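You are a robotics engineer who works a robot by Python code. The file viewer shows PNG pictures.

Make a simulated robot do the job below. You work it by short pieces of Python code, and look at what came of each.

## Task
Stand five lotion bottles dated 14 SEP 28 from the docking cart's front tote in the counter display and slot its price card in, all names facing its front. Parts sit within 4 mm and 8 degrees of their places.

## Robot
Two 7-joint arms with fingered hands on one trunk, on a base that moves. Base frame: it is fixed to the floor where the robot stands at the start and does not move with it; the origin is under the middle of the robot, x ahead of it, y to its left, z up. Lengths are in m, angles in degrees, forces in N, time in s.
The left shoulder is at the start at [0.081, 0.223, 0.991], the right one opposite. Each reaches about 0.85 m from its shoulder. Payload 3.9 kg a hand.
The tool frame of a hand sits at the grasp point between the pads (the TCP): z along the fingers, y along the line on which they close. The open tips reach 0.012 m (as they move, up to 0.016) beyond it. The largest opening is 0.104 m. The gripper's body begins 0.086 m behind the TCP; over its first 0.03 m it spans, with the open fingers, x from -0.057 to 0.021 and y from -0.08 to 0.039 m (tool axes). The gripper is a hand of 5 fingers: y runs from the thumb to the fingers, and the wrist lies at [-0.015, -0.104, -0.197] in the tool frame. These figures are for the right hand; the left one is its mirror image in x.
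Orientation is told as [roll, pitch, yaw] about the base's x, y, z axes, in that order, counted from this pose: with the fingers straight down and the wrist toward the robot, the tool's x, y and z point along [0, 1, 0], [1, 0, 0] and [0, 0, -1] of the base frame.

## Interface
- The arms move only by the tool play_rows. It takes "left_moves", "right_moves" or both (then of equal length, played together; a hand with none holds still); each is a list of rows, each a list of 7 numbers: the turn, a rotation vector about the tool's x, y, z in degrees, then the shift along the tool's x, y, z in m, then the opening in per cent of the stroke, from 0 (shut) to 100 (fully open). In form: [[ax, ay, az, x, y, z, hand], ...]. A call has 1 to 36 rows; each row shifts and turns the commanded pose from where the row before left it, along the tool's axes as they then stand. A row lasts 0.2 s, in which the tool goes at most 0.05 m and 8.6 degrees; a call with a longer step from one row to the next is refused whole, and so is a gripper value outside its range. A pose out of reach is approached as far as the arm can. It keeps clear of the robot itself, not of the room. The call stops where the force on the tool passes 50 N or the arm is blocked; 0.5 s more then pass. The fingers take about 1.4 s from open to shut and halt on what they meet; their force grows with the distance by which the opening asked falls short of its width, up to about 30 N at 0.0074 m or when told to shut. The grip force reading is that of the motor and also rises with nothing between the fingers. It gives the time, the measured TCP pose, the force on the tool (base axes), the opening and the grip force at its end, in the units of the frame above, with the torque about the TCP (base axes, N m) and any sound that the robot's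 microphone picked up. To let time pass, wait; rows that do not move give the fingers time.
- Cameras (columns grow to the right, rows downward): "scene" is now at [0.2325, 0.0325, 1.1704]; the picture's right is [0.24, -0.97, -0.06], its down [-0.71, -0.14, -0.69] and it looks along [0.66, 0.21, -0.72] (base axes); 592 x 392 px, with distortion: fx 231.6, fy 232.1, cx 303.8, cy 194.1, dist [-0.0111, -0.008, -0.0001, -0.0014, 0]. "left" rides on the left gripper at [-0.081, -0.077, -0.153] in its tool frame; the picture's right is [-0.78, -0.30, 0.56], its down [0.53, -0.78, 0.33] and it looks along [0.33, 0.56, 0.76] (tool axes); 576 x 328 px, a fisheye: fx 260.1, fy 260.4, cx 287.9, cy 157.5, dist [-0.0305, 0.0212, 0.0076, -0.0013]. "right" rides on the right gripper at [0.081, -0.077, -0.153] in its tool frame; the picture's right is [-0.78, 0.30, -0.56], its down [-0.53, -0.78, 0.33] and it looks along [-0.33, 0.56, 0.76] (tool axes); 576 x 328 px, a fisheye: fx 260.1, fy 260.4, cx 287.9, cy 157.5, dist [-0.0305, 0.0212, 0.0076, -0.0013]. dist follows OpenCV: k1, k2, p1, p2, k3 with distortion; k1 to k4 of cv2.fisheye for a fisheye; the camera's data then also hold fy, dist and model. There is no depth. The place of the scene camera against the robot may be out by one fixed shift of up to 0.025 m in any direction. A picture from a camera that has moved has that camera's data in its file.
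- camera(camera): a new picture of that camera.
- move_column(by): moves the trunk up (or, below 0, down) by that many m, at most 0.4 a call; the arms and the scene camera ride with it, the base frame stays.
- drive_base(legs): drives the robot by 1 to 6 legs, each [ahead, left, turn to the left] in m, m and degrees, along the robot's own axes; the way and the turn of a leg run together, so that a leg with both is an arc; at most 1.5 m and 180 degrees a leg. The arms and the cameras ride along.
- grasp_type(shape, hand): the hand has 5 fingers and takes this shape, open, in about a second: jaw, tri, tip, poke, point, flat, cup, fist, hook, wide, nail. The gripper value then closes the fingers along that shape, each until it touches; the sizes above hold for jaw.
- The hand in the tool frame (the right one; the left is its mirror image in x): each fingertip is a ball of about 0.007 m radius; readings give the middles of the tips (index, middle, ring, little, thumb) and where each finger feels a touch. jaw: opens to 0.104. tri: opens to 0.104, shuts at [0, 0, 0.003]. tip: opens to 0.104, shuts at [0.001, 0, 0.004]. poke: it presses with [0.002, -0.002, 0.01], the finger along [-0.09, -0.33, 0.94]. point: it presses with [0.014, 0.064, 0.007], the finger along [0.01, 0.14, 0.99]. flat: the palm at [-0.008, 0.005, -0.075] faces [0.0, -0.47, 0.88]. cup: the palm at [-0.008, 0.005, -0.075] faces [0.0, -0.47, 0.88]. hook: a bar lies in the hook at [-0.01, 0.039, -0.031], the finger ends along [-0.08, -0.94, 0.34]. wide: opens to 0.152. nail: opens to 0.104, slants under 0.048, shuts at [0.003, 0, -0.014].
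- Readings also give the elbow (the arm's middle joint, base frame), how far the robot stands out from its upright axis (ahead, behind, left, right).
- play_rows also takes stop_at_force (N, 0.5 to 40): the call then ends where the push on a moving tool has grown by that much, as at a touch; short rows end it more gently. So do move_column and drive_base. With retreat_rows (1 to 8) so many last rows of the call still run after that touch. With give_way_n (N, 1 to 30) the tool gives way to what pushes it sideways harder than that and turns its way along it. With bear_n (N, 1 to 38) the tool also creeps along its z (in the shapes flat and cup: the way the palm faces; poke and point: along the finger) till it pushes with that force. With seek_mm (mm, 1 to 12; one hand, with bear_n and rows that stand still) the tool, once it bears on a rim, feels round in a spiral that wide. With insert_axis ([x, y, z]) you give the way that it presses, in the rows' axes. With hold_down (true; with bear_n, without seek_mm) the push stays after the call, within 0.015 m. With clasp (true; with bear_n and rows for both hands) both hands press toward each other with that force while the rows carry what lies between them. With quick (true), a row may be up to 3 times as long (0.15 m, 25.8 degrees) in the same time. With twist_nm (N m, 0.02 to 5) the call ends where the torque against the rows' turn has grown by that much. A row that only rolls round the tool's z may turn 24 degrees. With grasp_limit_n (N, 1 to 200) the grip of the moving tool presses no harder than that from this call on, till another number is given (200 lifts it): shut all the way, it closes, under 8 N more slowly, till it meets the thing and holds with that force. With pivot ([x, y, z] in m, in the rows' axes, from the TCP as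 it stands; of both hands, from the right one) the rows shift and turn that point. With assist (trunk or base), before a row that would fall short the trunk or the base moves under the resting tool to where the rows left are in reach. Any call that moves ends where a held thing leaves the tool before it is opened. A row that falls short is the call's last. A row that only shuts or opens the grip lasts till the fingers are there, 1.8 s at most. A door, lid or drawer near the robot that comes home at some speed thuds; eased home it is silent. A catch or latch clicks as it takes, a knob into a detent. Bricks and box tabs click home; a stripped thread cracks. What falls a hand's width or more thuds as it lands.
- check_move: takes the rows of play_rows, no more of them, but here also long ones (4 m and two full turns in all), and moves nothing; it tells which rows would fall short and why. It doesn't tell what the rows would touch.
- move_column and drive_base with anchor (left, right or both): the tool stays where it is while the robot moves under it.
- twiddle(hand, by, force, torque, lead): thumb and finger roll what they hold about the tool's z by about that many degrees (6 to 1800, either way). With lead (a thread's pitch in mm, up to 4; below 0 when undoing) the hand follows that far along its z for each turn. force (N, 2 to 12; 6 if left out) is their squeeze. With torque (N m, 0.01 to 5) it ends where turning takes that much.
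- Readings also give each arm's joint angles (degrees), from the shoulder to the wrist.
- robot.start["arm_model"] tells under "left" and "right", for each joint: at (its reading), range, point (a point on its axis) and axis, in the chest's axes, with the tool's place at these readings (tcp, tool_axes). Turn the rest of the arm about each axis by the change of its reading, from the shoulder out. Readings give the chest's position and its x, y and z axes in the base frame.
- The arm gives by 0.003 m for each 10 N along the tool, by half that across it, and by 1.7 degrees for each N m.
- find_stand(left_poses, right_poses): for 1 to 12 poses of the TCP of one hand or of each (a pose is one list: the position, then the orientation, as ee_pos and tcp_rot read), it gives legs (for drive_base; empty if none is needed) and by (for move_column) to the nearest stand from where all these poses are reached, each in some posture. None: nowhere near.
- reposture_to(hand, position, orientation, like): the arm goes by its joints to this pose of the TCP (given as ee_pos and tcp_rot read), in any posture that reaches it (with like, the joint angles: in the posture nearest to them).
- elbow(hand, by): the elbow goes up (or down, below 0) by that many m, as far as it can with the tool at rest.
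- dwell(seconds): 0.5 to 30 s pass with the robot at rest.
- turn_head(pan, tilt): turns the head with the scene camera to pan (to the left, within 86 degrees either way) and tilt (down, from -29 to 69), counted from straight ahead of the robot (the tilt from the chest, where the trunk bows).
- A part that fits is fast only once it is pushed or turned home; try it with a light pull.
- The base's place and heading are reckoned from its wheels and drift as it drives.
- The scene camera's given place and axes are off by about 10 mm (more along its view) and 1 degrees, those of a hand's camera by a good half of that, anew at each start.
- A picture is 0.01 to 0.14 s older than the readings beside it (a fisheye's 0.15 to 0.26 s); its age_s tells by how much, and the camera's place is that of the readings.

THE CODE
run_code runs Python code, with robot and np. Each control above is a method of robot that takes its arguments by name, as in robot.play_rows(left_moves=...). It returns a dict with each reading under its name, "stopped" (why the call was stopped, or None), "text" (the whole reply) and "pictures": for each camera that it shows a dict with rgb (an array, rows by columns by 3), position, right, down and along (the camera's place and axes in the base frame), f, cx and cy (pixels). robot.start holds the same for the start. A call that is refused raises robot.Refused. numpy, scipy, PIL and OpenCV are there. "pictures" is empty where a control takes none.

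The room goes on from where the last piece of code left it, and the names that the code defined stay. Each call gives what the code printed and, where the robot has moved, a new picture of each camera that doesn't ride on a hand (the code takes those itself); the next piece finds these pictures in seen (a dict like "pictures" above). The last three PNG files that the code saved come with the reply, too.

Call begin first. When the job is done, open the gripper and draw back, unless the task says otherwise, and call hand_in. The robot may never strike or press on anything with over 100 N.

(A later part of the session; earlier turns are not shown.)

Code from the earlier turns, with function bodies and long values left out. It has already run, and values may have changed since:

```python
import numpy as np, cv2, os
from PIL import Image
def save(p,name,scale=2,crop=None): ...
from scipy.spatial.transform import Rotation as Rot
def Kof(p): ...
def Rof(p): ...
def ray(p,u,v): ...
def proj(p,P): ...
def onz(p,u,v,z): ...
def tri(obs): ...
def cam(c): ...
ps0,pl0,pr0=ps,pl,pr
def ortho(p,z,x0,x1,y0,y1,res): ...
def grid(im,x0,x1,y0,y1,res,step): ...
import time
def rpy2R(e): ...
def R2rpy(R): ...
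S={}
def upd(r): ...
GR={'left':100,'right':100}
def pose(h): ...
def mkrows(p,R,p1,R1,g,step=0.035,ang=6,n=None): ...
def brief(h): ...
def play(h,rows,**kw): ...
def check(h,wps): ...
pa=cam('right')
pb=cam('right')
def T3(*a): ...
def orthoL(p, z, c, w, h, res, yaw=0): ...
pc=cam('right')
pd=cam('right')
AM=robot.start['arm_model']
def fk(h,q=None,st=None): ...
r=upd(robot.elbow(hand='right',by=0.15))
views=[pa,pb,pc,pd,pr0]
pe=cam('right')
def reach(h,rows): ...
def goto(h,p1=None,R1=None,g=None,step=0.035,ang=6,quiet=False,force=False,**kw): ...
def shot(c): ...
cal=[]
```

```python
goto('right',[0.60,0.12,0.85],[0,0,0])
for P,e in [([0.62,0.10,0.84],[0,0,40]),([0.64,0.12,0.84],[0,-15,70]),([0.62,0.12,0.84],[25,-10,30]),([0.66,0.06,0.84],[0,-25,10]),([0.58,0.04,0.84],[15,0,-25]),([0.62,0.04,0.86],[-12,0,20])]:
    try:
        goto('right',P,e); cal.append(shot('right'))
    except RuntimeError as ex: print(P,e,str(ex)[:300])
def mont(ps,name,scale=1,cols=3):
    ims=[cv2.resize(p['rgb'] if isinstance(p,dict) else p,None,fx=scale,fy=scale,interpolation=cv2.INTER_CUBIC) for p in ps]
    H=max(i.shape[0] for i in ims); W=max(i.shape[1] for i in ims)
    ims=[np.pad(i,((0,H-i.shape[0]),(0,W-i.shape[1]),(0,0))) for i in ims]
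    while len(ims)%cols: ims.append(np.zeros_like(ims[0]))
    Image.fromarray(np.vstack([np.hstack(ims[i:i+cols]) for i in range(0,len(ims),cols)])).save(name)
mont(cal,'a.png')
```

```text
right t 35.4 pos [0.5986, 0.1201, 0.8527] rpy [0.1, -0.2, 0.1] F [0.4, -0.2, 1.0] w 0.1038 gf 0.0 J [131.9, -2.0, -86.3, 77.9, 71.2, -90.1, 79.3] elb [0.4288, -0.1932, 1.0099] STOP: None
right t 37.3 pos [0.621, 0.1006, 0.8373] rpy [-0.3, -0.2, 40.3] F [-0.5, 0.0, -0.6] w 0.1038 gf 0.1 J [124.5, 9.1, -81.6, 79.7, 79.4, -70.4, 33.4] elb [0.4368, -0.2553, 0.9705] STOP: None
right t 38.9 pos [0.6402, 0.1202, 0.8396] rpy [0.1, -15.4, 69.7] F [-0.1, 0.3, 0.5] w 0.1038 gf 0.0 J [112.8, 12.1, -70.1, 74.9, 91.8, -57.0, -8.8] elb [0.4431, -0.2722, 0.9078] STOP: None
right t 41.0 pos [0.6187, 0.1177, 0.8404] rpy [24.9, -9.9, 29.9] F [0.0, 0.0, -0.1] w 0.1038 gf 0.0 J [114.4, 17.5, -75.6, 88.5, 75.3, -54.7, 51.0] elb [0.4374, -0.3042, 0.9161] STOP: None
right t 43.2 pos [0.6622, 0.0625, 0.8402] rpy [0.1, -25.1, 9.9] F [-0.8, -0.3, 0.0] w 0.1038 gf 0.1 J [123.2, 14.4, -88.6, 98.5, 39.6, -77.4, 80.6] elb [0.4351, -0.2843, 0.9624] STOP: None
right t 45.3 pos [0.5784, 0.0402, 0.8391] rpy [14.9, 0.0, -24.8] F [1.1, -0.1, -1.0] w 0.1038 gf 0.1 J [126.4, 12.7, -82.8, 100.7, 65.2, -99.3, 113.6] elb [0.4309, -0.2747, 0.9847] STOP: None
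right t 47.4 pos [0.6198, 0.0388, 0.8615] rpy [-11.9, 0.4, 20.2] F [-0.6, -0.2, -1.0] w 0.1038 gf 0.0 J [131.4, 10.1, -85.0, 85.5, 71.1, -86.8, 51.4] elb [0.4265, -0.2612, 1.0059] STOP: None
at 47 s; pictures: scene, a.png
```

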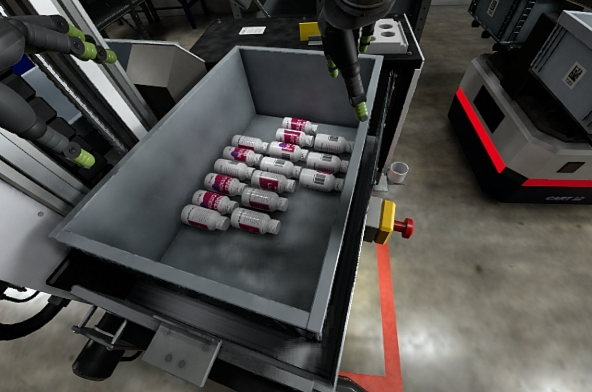

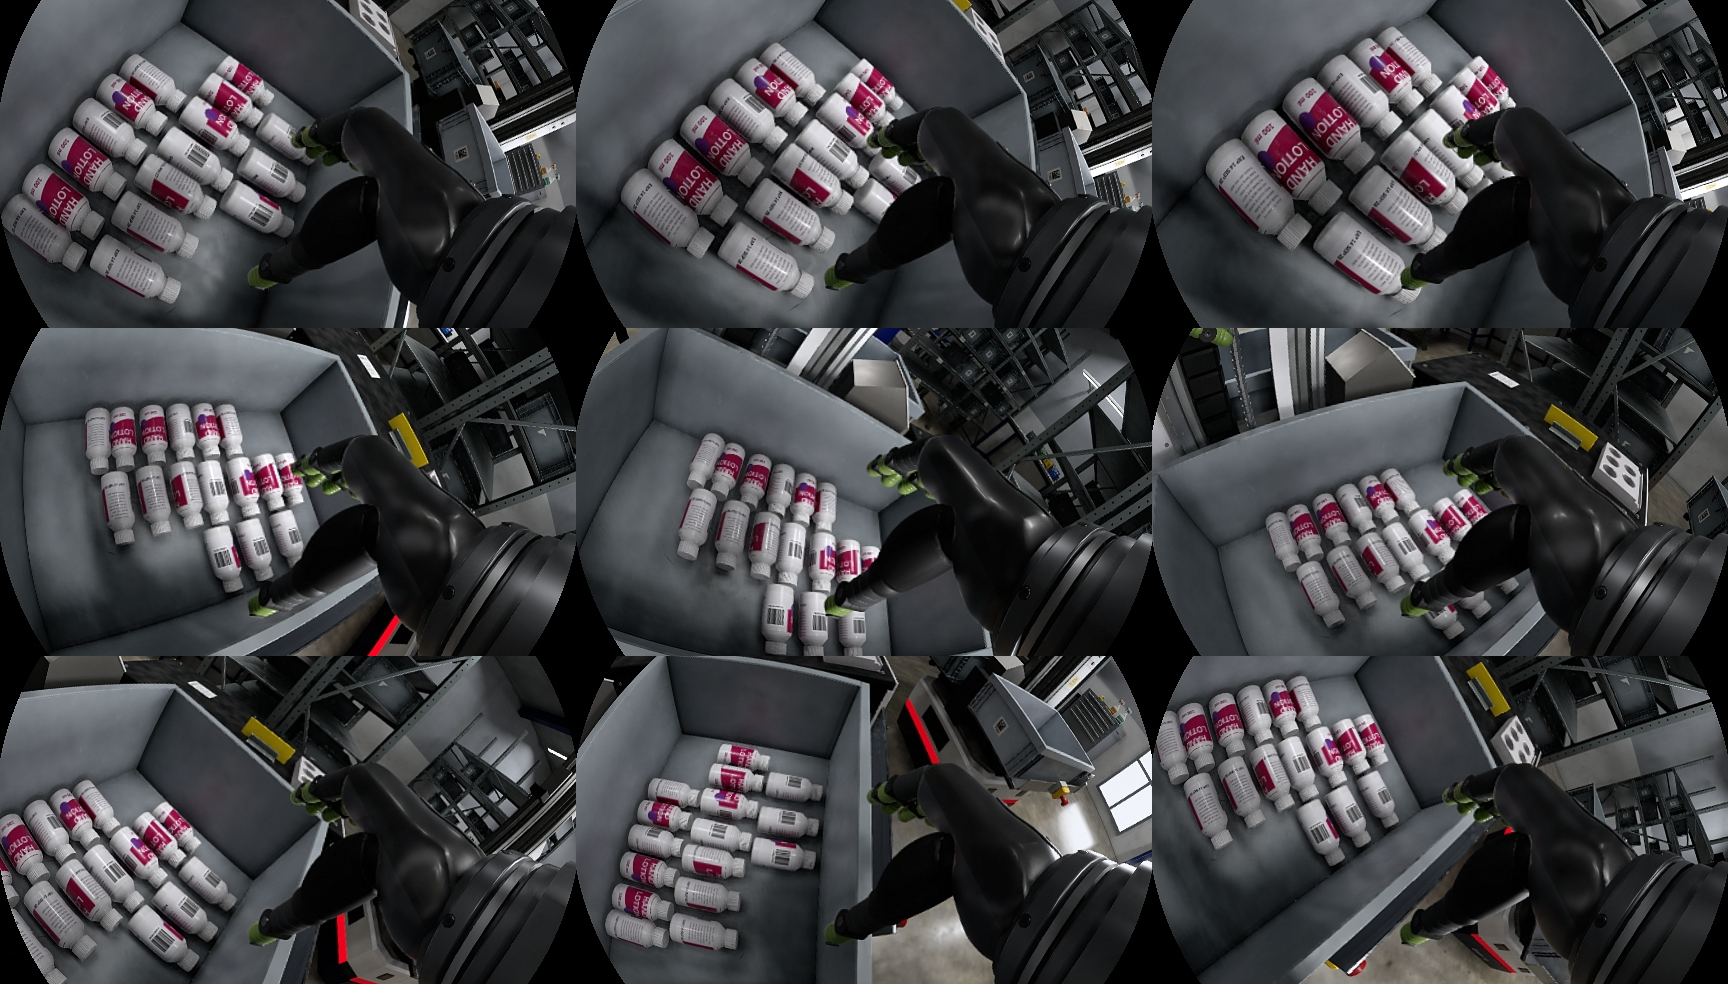

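```python
goto('right',[0.56,-0.2,0.95],[0,-30,0])
calL=[]; calS=[]
goto('left',[0.56,0.27,0.92],[0,-20,0])
for P,e in [([0.62,0.26,0.84],[0,0,-6]),([0.62,0.27,0.75],[0,0,-6]),([0.66,0.24,0.84],[0,0,-40]),([0.66,0.20,0.84],[0,-15,-70]),([0.64,0.2,0.84],[-25,-10,-30]),([0.68,0.26,0.84],[0,-25,-10]),([0.60,0.27,0.85],[-15,0,20])]:
    try:
        goto('left',P,e); calL.append(shot('left'))
    except RuntimeError as ex: print(P,e,str(ex)[:300])
mont(calL,'a.png')
goto('left',[0.56,0.30,0.95],[0,-30,0])
for pan,tilt in [(15,30),(-15,30),(35,35),(10,50),(10,10)]:
    upd(robot.turn_head(pan=pan,tilt=tilt)); calS.append(shot('scene'))
mont(calS,'b.png')
```

```text
right t 49.6 pos [0.558, -0.1989, 0.9501] rpy [-0.1, -30.2, 0.0] F [0.7, -0.3, 0.2] w 0.1038 gf 0.0 J [135.6, 58.9, -77.4, 131.2, 56.2, -85.1, 71.3] elb [0.2865, -0.4921, 0.9804] STOP: None
left t 50.6 pos [0.5052, 0.2984, 0.9183] rpy [0.2, -27.5, 0.2] F [0.6, 0.3, -0.1] w 0.1039 gf 0.1 J [78.2, 68.1, -11.1, 138.4, 60.3, -93.2, 47.9] elb [0.2326, 0.523, 0.851] STOP: stopped in row 3 (left hand): the arm was blocked (forearm on something outside); the commanded pose is now the measured one
left t 51.4 pos [0.5065, 0.2986, 0.9166] rpy [0.1, -27.3, 0.1] F [-0.4, -0.4, 0.7] w 0.1039 gf 0.1 J [78.3, 67.9, -11.4, 138.2, 60.2, -93.2, 47.8] elb [0.2361, 0.5262, 0.8467] STOP: stopped in row 2 (left hand): the arm was blocked (forearm on something outside); the commanded pose is now the measured one
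left t 52.5 pos [0.5025, 0.296, 0.9115] rpy [0.4, -26.5, 0.0] F [-0.8, -0.2, -0.5] w 0.1039 gf 0.0 J [78.7, 67.3, -12.4, 138.8, 60.1, -94.3, 48.3] elb [0.2357, 0.5253, 0.8498] STOP: stopped in row 2 (left hand): the arm was blocked (forearm on something outside); the commanded pose is now the measured one
left t 54.2 pos [0.497, 0.2912, 0.9092] rpy [1.4, -25.8, -1.5] F [0.3, -0.3, 0.2] w 0.1039 gf 0.1 J [79.9, 66.9, -12.9, 139.9, 61.3, -95.6, 48.3] elb [0.2385, 0.5229, 0.8494] STOP: stopped in row 2 (left hand): the arm was blocked (forearm on something outside); the commanded pose is now the measured one
left t 55.5 pos [0.499, 0.2788, 0.9044] rpy [2.5, -25.1, -7.1] F [0.4, 1.1, 0.1] w 0.1039 gf 0.1 J [78.2, 66.4, -12.8, 138.7, 63.1, -91.8, 43.8] elb [0.2382, 0.5211, 0.8437] STOP: stopped in row 3 (left hand): the arm was blocked (forearm on something outside); the commanded pose is now the measured one
left t 56.8 pos [0.4972, 0.2746, 0.9047] rpy [1.8, -24.8, -8.1] F [-0.6, 0.0, -0.8] w 0.1039 gf 0.1 J [78.4, 65.8, -12.8, 138.5, 64.2, -91.7, 43.6] elb [0.2408, 0.5234, 0.8395] STOP: stopped in row 2 (left hand): the arm was blocked (forearm on something outside); the commanded pose is now the measured one
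left t 57.7 pos [0.5028, 0.2732, 0.9058] rpy [2.4, -25.2, -8.0] F [-0.1, 0.3, 0.3] w 0.1039 gf 0.0 J [78.1, 65.4, -13.7, 137.6, 62.5, -90.8, 42.7] elb [0.2407, 0.5187, 0.8421] STOP: stopped in row 2 (left hand): the arm was blocked (forearm on something outside); the commanded pose is now the measured one
left t 58.3 pos [0.5035, 0.2745, 0.9041] rpy [2.6, -25.3, -8.0] F [0.1, 0.2, -0.5] w 0.1039 gf 0.1 J [78.0, 65.5, -13.7, 137.8, 62.1, -90.7, 42.8] elb [0.2407, 0.5187, 0.8421] STOP: stopped in row 2 (left hand): the arm was blocked (forearm on something outside); the commanded pose is now the measured one
left t 59.0 pos [0.5052, 0.275, 0.9059] rpy [3.0, -25.8, -8.0] F [-0.5, 0.8, -1.1] w 0.1039 gf 0.0 J [78.0, 65.5, -13.8, 137.9, 61.7, -90.6, 42.7] elb [0.2388, 0.5208, 0.842] STOP: stopped in row 2 (left hand): the arm was blocked (forearm on something outside); the commanded pose is now the measured one
at 66 s; hardest press of base, trunk or arm so far: 52 N; pictures: scene, a.png, b.png
```

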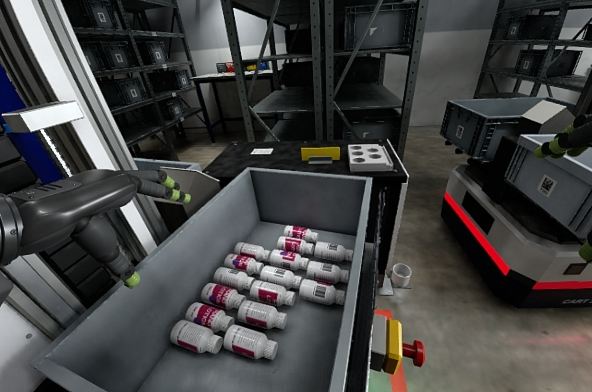

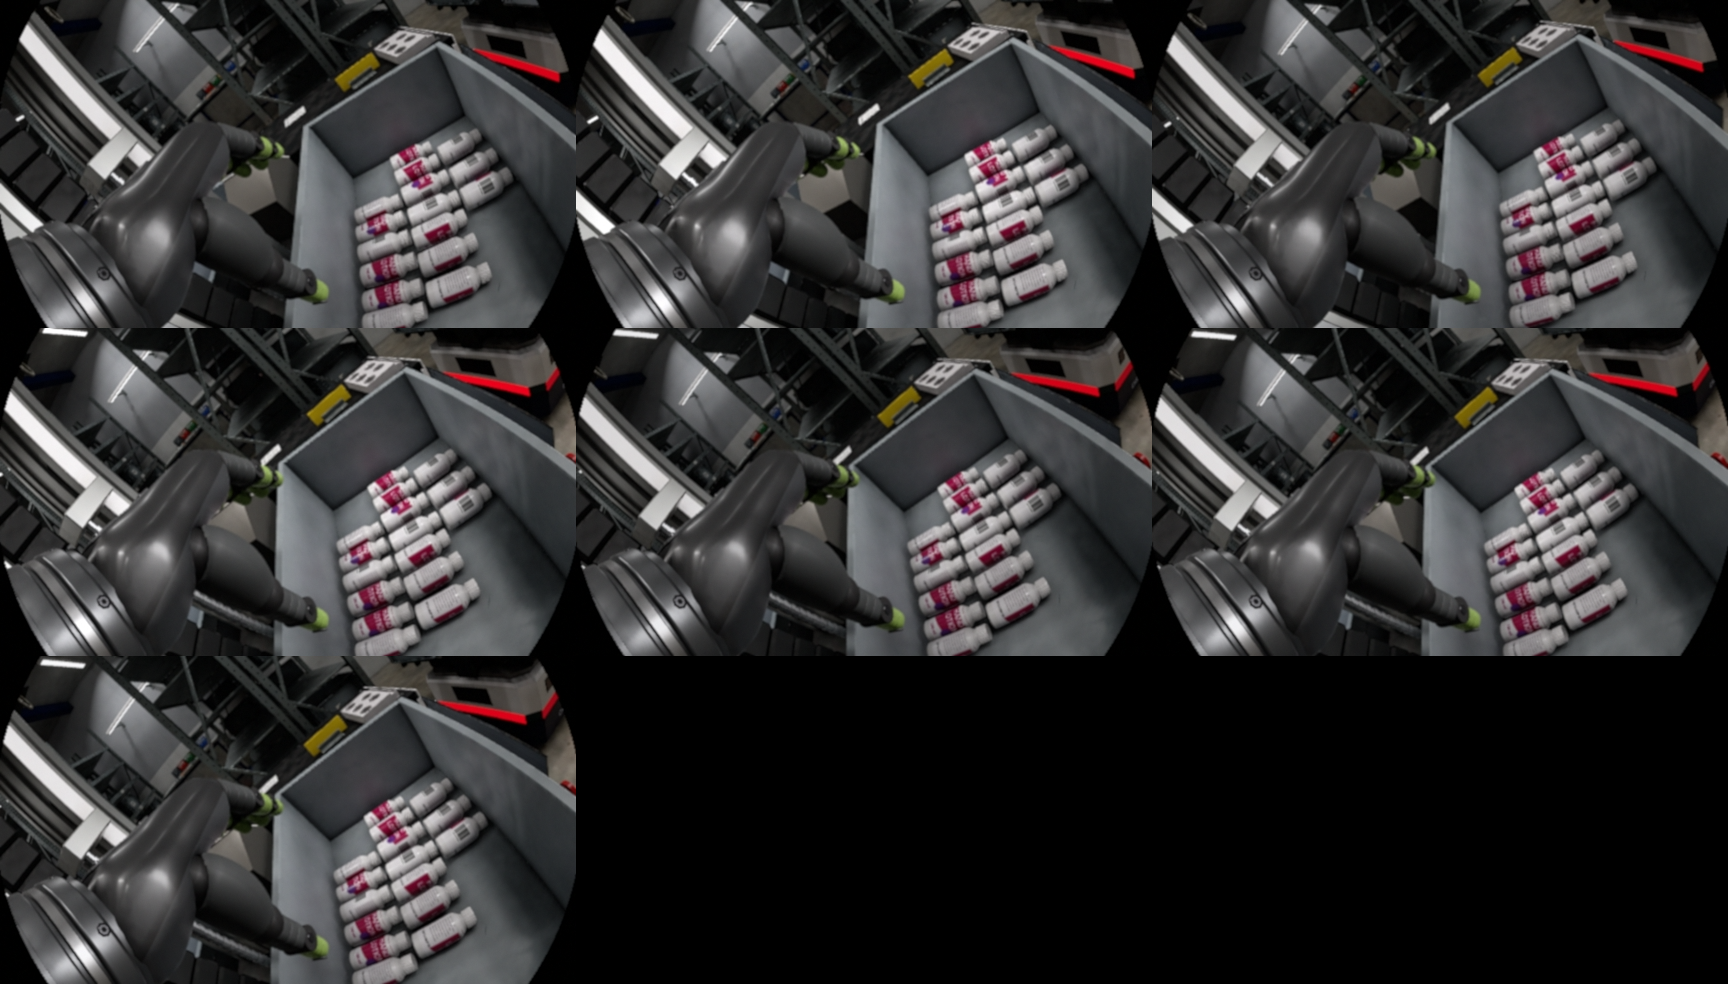

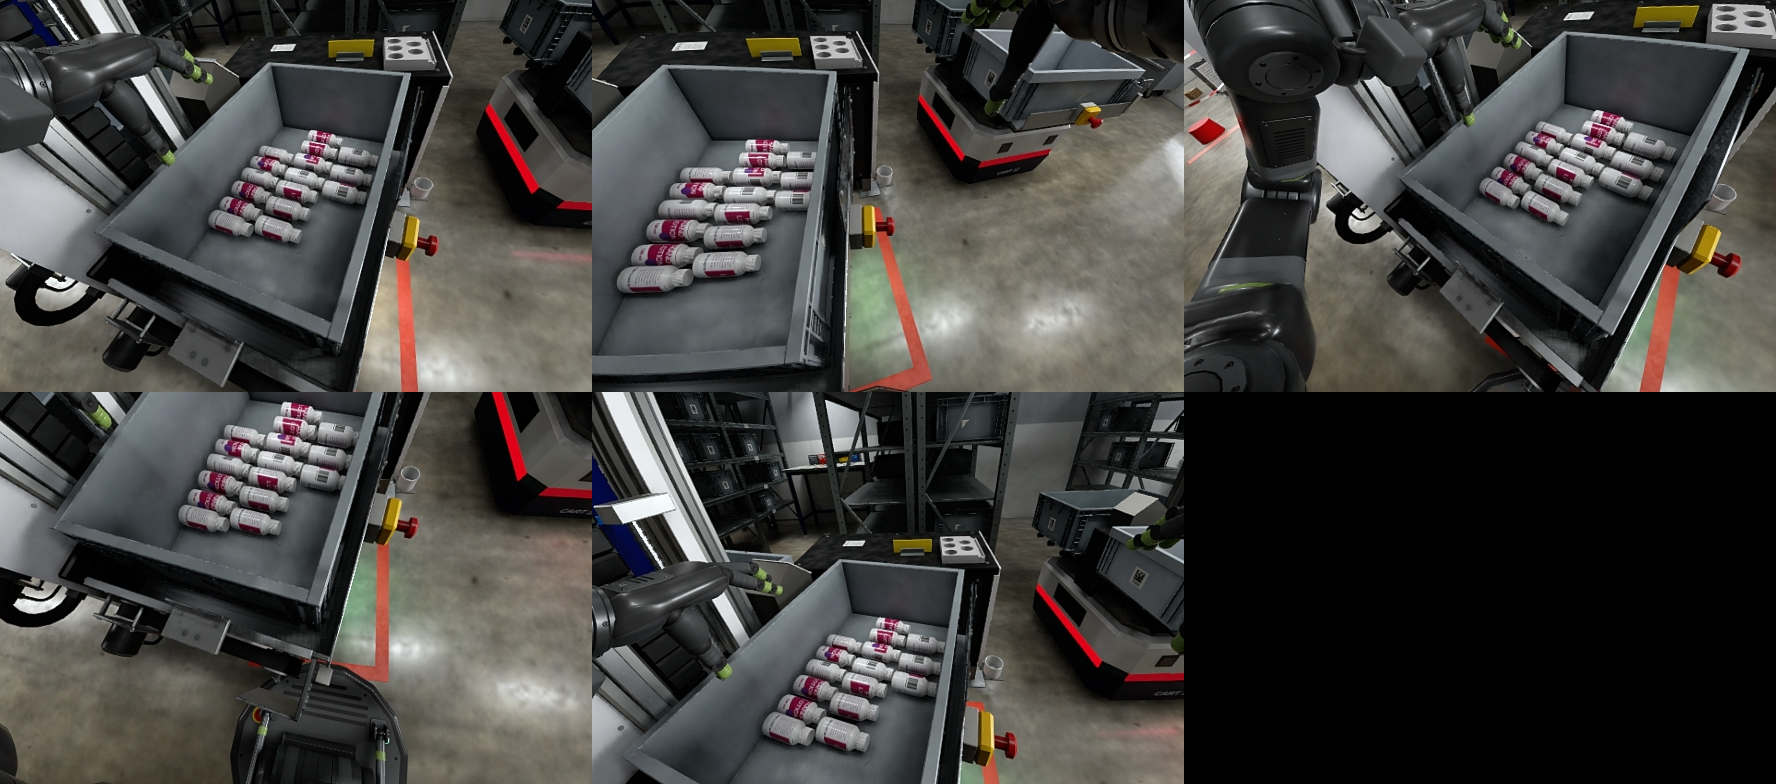

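```python
class Stop(Exception): pass
def goto(h,p1=None,R1=None,g=None,step=0.035,ang=6,quiet=False,force=False,touch_ok=False,**kw):
    p,R=pose(h)
    if p1 is None: p1=p
    if R1 is None: R1=R
    R1=np.array(R1,float)
    if R1.shape==(3,): R1=rpy2R(R1)
    if not force:
        ok,t=reach(h,mkrows(p,R,p1,R1,GR[h],n=8))
        if not ok: raise RuntimeError('unreachable: '+t)
    if g is not None: GR[h]=g
    r=play(h,mkrows(p,R,p1,R1,GR[h],step,ang),**kw)
    p2,R2=pose(h); e=np.linalg.norm(p2-p1); ea=np.degrees(Rot.from_matrix(R2.T@R1).magnitude())
    if not quiet or r['stopped'] or e>0.005 or ea>2: brief(h)
    if r['stopped'] and not (touch_ok and 'blocked' not in r['stopped']): raise Stop(r['stopped'])
    if (e>0.012 or ea>4) and not r['stopped']: raise Stop(f'fell short {e:.4f} {ea:.1f} '+r['text'][-600:])
    return r
print(fk('left')[0])
r=upd(robot.drive_base(legs=[[-0.06,-0.06,0]])); print(r['text'])
upd(robot.turn_head(pan=55,tilt=25)); p=shot('scene'); save(p,'a.png',2)
upd(robot.turn_head(pan=-30,tilt=45)); p2=shot('scene'); save(p2,'b.png',2)
```

```text
[[0.1154 0.1512 0.9053]
 [0.1149 0.2207 0.9056]
 [0.1474 0.3107 0.8831]
 [0.2376 0.5189 0.844 ]
 [0.2765 0.458  0.9114]
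 [0.3268 0.3054 1.0398]
 [0.3754 0.3008 1.0145]
 [0.5038 0.2753 0.9065]]
t: 67.5
left_ee_pos: [0.4483, 0.2173, 0.9021]
left_tcp_rot: [2.6, -25.4, -8.0]
left_contact_force: [-0.3, -0.2, 0.1]
left_ft_torque: [0.01, -0.03, 0.02]
left_grip_width: 0.1039
left_gripper_force: 0.1
left_shape: jaw
left_fingertips: [[-0.0062, 0.0582, 0.0033], [0.0113, 0.0594, 0.0043], [0.0277, 0.0592, -0.0003], [0.0433, 0.0574, -0.0186], [-0.0001, -0.0594, 0.0024]]
left_joint angles: [78.4, 65.4, -13.7, 138.0, 62.1, -91.0, 42.8]
left_elbow: [0.184, 0.4597, 0.844]
right_ee_pos: [0.4982, -0.253, 0.9518]
right_tcp_rot: [0.0, -30.1, 0.4]
right_contact_force: [0.0, 0.1, -0.4]
right_ft_torque: [0.03, 0.0, 0.0]
right_grip_width: 0.1038
right_gripper_force: 0.1
right_shape: jaw
right_fingertips: [[0.006, 0.0579, 0.0031], [-0.0113, 0.0596, 0.0033], [-0.0279, 0.0594, 0.0005], [-0.0428, 0.0569, -0.0195], [-0.0002, -0.0595, 0.002]]
right_joint angles: [135.8, 58.7, -77.2, 131.1, 56.6, -85.4, 71.2]
right_elbow: [0.2317, -0.5508, 0.9785]
the left forearm leant on something, up to 34 N
trunk travel left (down, up): [-0.056, 0.336]
robot x, y, heading: [-0.0626, -0.0615, 0.7]
stands out: [0.619, 0.456, 0.598, 0.56]
chest position: [0.0265, -0.057, 0.9185]
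chest axes: [[0.9215, 0.0056, -0.3884], [-0.0063, 1.0, -0.0004], [0.3884, 0.0028, 0.9215]]
head pan, tilt: [10.0, 10.0]
hardest press of base, trunk or arm so far: 52 N
stops so far: 9
at 71 s; hardest press of base, trunk or arm so far: 52 N; pictures: scene, a.png, b.png
```

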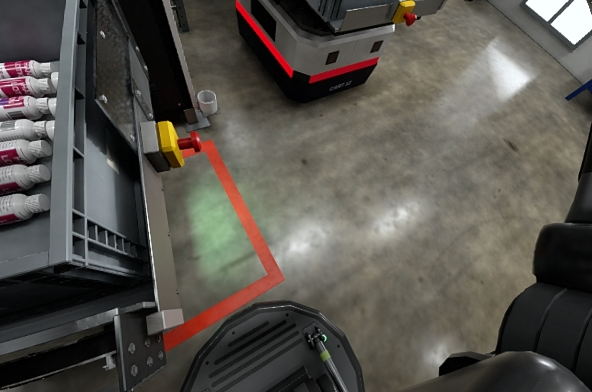

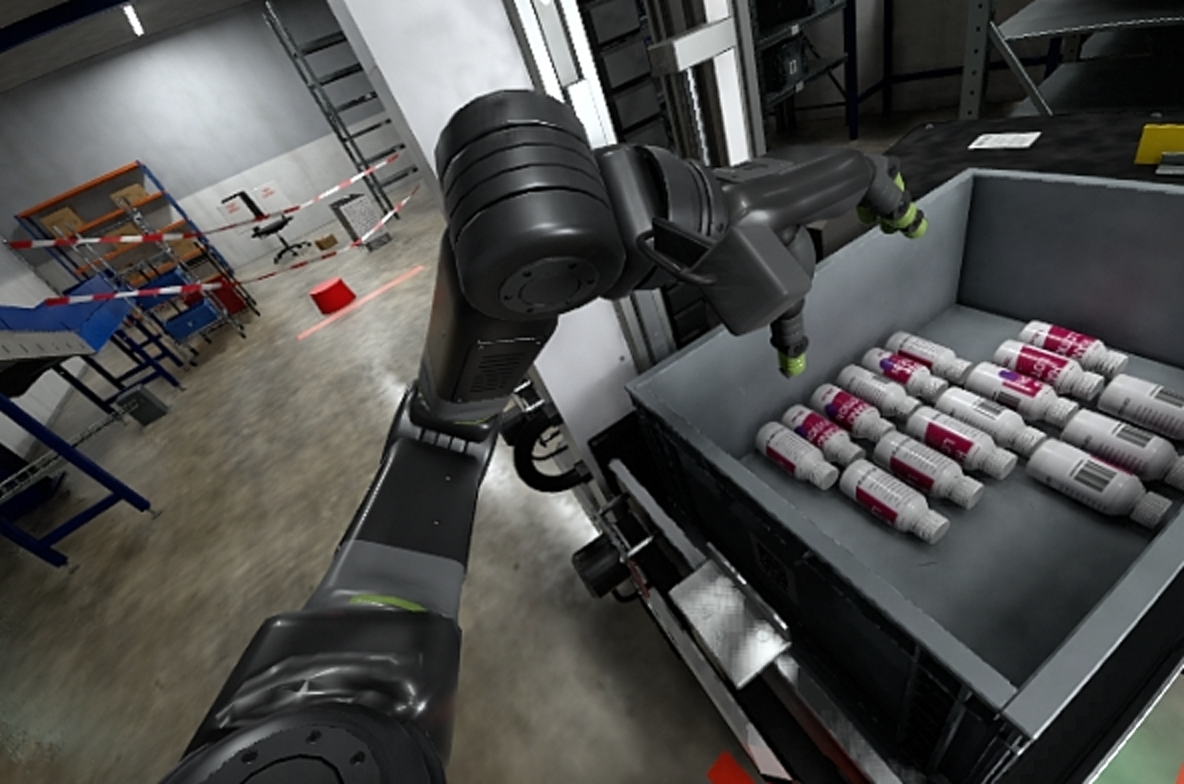

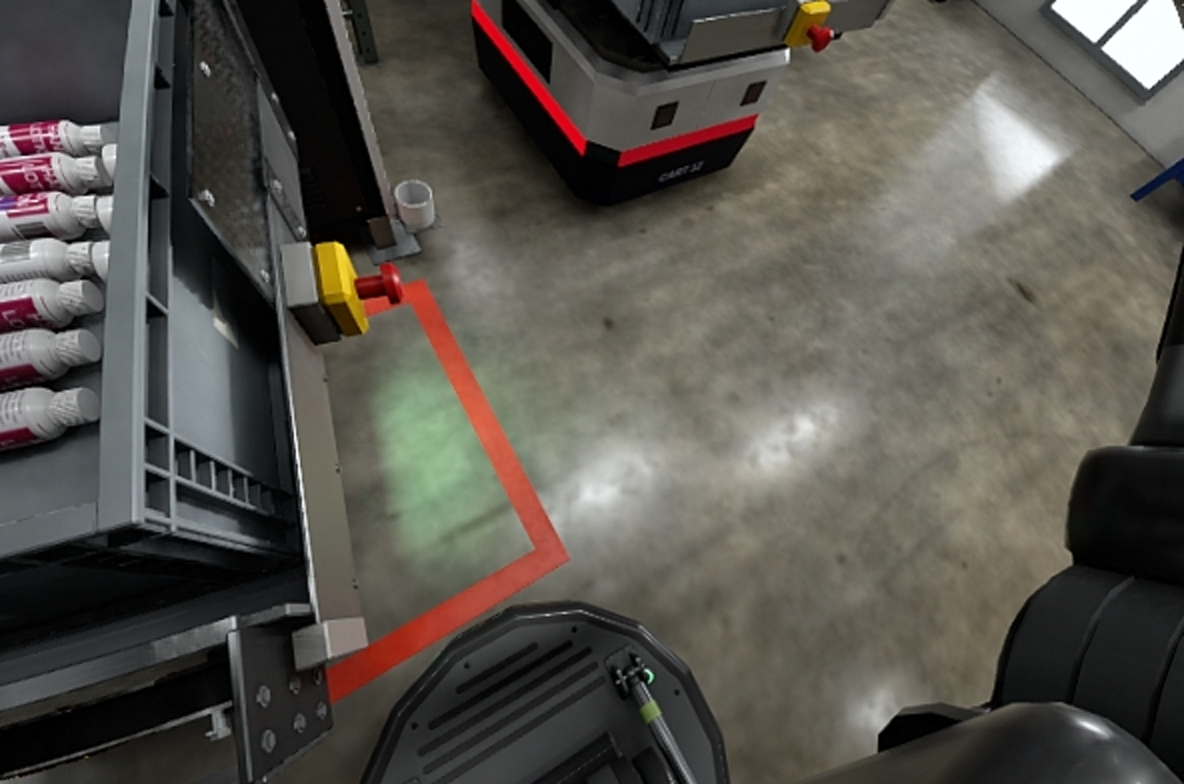

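```python
from scipy.optimize import least_squares
from scipy.sparse import lil_matrix
for p in views: p['cam']='right'
allR=views+cal+[pe]
def fixed(p,c):
    q=dict(p); R=Rof(p); R2=R@Rot.from_rotvec(c[:3]).as_matrix()
    q['position']=np.array(p['position'])+R@c[3:6]; q['right'],q['down'],q['along']=R2.T
    return q
hm=np.zeros((328,576),np.uint8)
cv2.fillPoly(hm,[np.array([(283,125),(350,100),(390,100),(490,190),(576,190),(576,328),(400,328),(372,250),(290,295),(240,295),(240,262),(295,225),(312,190),(330,172),(295,165)])],255)
yy,xx=np.mgrid[:328,:576]; circ=np.hypot(xx-288,yy-157.5)>280
def validmask(p):
    if p['cam']=='scene': return np.full(p['rgb'].shape[:2],255,np.uint8)
    m=(hm if p['cam']=='right' else hm[:,::-1]); return (~((m>0)|circ)*255).astype(np.uint8)
B=(0.45,0.95,-0.02,0.43,0.0008); Z0=0.605
def orth2(p):
    im=cv2.cvtColor(ortho(p,Z0,*B),cv2.COLOR_RGB2GRAY)
    q=dict(p); q['rgb']=validmask(p); m=ortho(q,Z0,*B)
    return im,cv2.erode(m,np.ones((15,15),np.uint8))
sift=cv2.SIFT_create(contrastThreshold=0.02)
def feats(p):
    im,m=orth2(p); k,d=sift.detectAndCompute(im,(m>200).astype(np.uint8)*255)
    o=np.array([kk.pt for kk in k]); P=np.stack([B[1]-o[:,1]*B[4],B[3]-o[:,0]*B[4],np.full(len(o),Z0)],1)
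    return P,proj(p,P),d
F=[feats(p) for p in allR]; print([len(f[0]) for f in F])
def rays(p,uv): return np.array([ray(p,u,v) for u,v in uv])
def pairmatch(f1,f2,maxd=0.02):
    D=np.linalg.norm(f1[0][:,None]-f2[0][None],axis=2)
    a=f1[2]/np.linalg.norm(f1[2],axis=1,keepdims=True); b=f2[2]/np.linalg.norm(f2[2],axis=1,keepdims=True)
    E=np.sqrt(np.maximum(2-2*a@b.T,0)); E[D>maxd]=9
    j=E.argmin(1); s=np.sort(E,1); ok=(s[:,0]<0.38)&(s[:,0]<0.75*s[:,1])&(E.argmin(0)[j]==np.arange(len(j)))
    return np.where(ok)[0],j[ok]
def camrays(p,uv): return rays(p,uv)@Rof(p)
CR=[camrays(p,f[1]) for p,f in zip(allR,F)]
M=[]
for i in range(len(allR)):
    for j in range(i+1,len(allR)):
        if np.linalg.norm(allR[i]['position']-allR[j]['position'])<0.02: continue
        a,b=pairmatch(F[i],F[j]); 
        if len(a)>5: M.append((i,j,CR[i][a],CR[j][b]))
print(len(M),sum(len(m[2]) for m in M))
def epi(p,q,a,b):
    A=a@Rof(p).T; Bv=b@Rof(q).T; t=q['position']-p['position']; t=t/np.linalg.norm(t)
    n1=np.cross(t,A); n2=np.cross(t,Bv); e=(n1*Bv).sum(1)
    return 260*e/np.sqrt((n1**2).sum(1)+(n2**2).sum(1))
def res(c):
    Q=[fixed(p,c) for p in allR]
    return np.concatenate([epi(Q[i],Q[j],a,b) for i,j,a,b in M])
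print('before',np.median(abs(res(np.zeros(6)))))
s=least_squares(res,np.zeros(6),loss='cauchy',f_scale=0.4,x_scale=0.01)
print(np.degrees(s.x[:3]),s.x[3:],np.median(abs(s.fun)))
print(np.sqrt(np.diag(np.linalg.inv(s.jac.T@s.jac)))*0.4)
CC={'right':s.x}
```

```text
[1965, 2180, 2283, 1523, 1372, 1824, 1777, 2267, 1909, 1388, 1722, 1432, 1322, 1738, 2070, 2231, 1777]
130 14666
before 0.8065726133165759
[-0.8233  0.2067  0.4919] [ 0.0019 -0.0014 -0.0033] 0.520629144730363
[0.0003 0.0003 0.0002 0.0001 0.0001 0.0001]
at 71 s; hardest press of base, trunk or arm so far: 52 N; pictures: none, as the robot has not moved
```

```python
n=len(allR)
def res2(x):
    Q=[fixed(fixed(p,x[:6]),x[6+6*i:12+6*i]) for i,p in enumerate(allR)]
    pr=(x[6:].reshape(n,6)/np.array([0.003]*3+[0.001]*3)).ravel()*1.0
    return np.concatenate([epi(Q[i],Q[j],a,b) for i,j,a,b in M]+[pr])
x0=np.r_[CC['right'],np.zeros(6*n)]
t0=time.time()
s2=least_squares(res2,x0,loss='soft_l1',f_scale=0.3,x_scale=0.01,max_nfev=12)
print(time.time()-t0,np.degrees(s2.x[:3]),s2.x[3:6],np.median(abs(s2.fun[:-6*n])))
E=s2.x[6:].reshape(n,6); print(np.c_[np.degrees(E[:,:3]),E[:,3:]*1000].round(2))
```

```text
20.125332593917847 [-0.6245  0.2112  0.4208] [ 0.002  -0.0027 -0.0061] 0.16902400593724626
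[[-0.03 -0.03 -0.18  0.02  0.78 -0.9 ]
 [-0.05 -0.02  0.01 -0.46  0.26  1.3 ]
 [ 0.12  0.03 -0.03 -0.81  0.04 -0.25]
 [ 0.03  0.05 -0.11  0.44 -0.15 -0.61]
 [-0.   -0.03  0.16  0.15 -0.12 -0.11]
 [-0.26 -0.06 -0.04 -0.72  0.18  0.52]
 [ 0.02 -0.   -0.02 -1.19  0.34  0.69]
 [ 0.06 -0.01  0.07 -0.07  0.75  1.07]
 [-0.34 -0.04  0.16 -0.09 -0.96  1.82]
 [-0.06  0.01 -0.    0.62 -1.32 -0.12]
 [ 0.11 -0.04 -0.06  2.78 -0.17 -1.33]
 [-0.51  0.09  0.24  0.15 -0.15 -1.49]
 [ 0.2   0.2  -0.09 -0.    1.01  1.85]
 [ 0.   -0.04  0.05  0.52 -0.58  1.38]
 [ 0.3  -0.22 -0.01  0.84 -0.2  -0.89]
 [-0.22  0.2   0.4  -0.03 -1.57 -0.43]
 [ 0.01 -0.   -0.02 -1.21  0.3   0.7 ]]
at 71 s; hardest press of base, trunk or arm so far: 52 N; pictures: none, as the robot has not moved
```

```python
CC['right']=s2.x[:6]
QR=[fixed(fixed(p,s2.x[:6]),E[i]) for i,p in enumerate(allR)]
# tracks via union-find
par={}
def find(a):
    while par.setdefault(a,a)!=a: par[a]=par[par[a]]; a=par[a]
    return a
for i in range(n):
    for j in range(i+1,n):
        if np.linalg.norm(allR[i]['position']-allR[j]['position'])<0.02: continue
        a,b=pairmatch(F[i],F[j]); e=epi(QR[i],QR[j],CR[i][a],CR[j][b])
        for aa,bb in zip(a[abs(e)<0.5],b[abs(e)<0.5]): par[find((i,aa))]=find((j,bb))
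tr={}
for k in list(par): tr.setdefault(find(k),[]).append(k)
P3=[];TK=[]
for k,v in tr.items():
    if len(v)<4 or len(set(i for i,_ in v))<len(v): continue
    X,rs=tri([(QR[i],*F[i][1][a]) for i,a in v])
    if np.abs(rs).max()<1.0: P3.append(X); TK.append(v)
P3=np.array(P3); print(len(P3))
ya=np.radians(-6.3); ax_=np.array([np.cos(ya),np.sin(ya)]); ay_=np.array([-np.sin(ya),np.cos(ya)])
U=(P3[:,:2]-[0.65,0.2])@ax_; V=(P3[:,:2]-[0.65,0.2])@ay_
im=np.full((1100,1600,3),255,np.uint8)
for k,(lo,hi) in enumerate([(0.085,0.17),(-0.025,0.058),(-0.14,-0.055)]):
    for z in np.arange(0.56,0.63,0.01):
        r_=int(360*k+340-(z-0.55)*4000); cv2.line(im,(0,r_),(1600,r_),(200,200,200),1); cv2.putText(im,f'{z:.2f}',(0,r_),0,0.5,(0,0,0),1)
    for u,v,z in zip(U,V,P3[:,2]):
        if lo<v<hi: cv2.circle(im,(int((u+0.17)*3800),int(360*k+340-(z-0.55)*4000)),2,(255,0,0),-1)
Image.fromarray(im).save('a.png')
def calib_other(ps_,name):
    obs=[]
    for p in ps_:
        f=feats(p); d=[]
        for ti,v in enumerate(TK):
            uv=proj(p,P3[ti])[0]; near=np.where(np.linalg.norm(f[1]-uv,axis=1)<9)[0]
            if len(near)==0: continue
            D=np.array([F[i][2][a] for i,a in v]); D=D/np.linalg.norm(D,axis=1,keepdims=True)
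            e=np.sqrt(np.maximum(2-2*(f[2][near]/np.linalg.norm(f[2][near],axis=1,keepdims=True))@D.T,0)).min(1)
            if e.min()<0.35: d.append(np.r_[P3[ti],f[1][near[e.argmin()]]])
        obs.append(np.array(d))
    print([len(o) for o in obs])
    def rr(c): return np.concatenate([(proj(fixed(p,c),o[:,:3])-o[:,3:]).ravel() for p,o in zip(ps_,obs) if len(o)]+[c/np.array([0.01]*3+[0.006]*3)])
    s=least_squares(rr,np.zeros(6),loss='soft_l1',f_scale=0.5,x_scale=0.01)
    print(name,np.degrees(s.x[:3]),s.x[3:],np.median(abs(s.fun)),np.median(abs(rr(np.zeros(6))))); CC[name]=s.x
pl0['cam']='left'; ps0['cam']='scene'
calib_other(calL+[pl0],'left'); calib_other(calS+[ps0],'scene')
```

```text
785
[57, 43, 50, 44, 41, 45, 47, 37]
left [ 0.2161 -0.1431  0.1783] [-0.0038 -0.0064  0.0012] 0.9737899508837984 3.222398075327888
[74, 82, 79, 61, 104, 65]
scene [-0.4733 -0.3331 -0.6315] [-0.0106 -0.0028 -0.001 ] 0.4490991669792237 3.9158159792780083
at 71 s; hardest press of base, trunk or arm so far: 52 N; pictures: a.png
```

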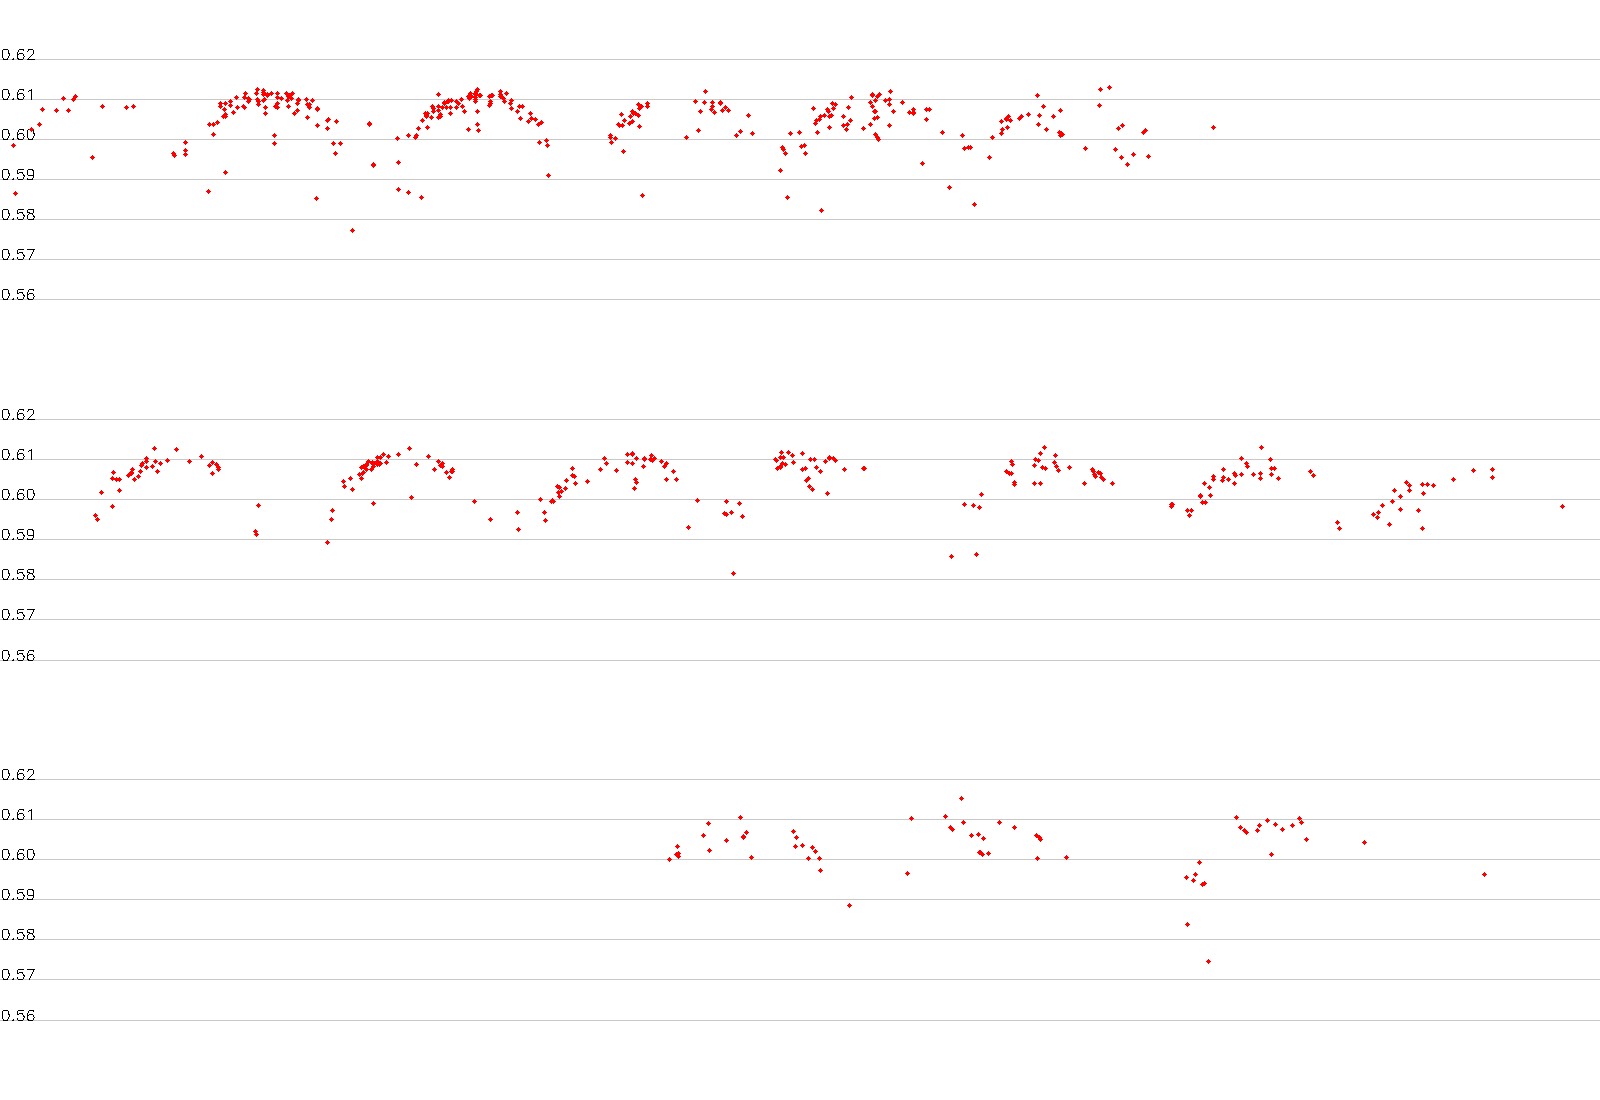

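```python
def shot(c):
    p=cam(c); p['cam']=c; q=fixed(p,CC[c]); q['S']=dict(S); q['raw']={k:v for k,v in p.items() if k!='rgb'}; return q
QS=[fixed(p,CC['scene']) for p in calS]; qs0=fixed(ps0,CC['scene'])
b=(-0.4,2.2,-1.8,0.6,0.0022)
Image.fromarray(grid(ortho(QS[1],0,*b),*b,0.2)).save('a.png')
save(QS[1],'b.png',3); save(QR[10],'c.png',3)
```

```text
at 71 s; hardest press of base, trunk or arm so far: 52 N; pictures: a.png, b.png, c.png
```

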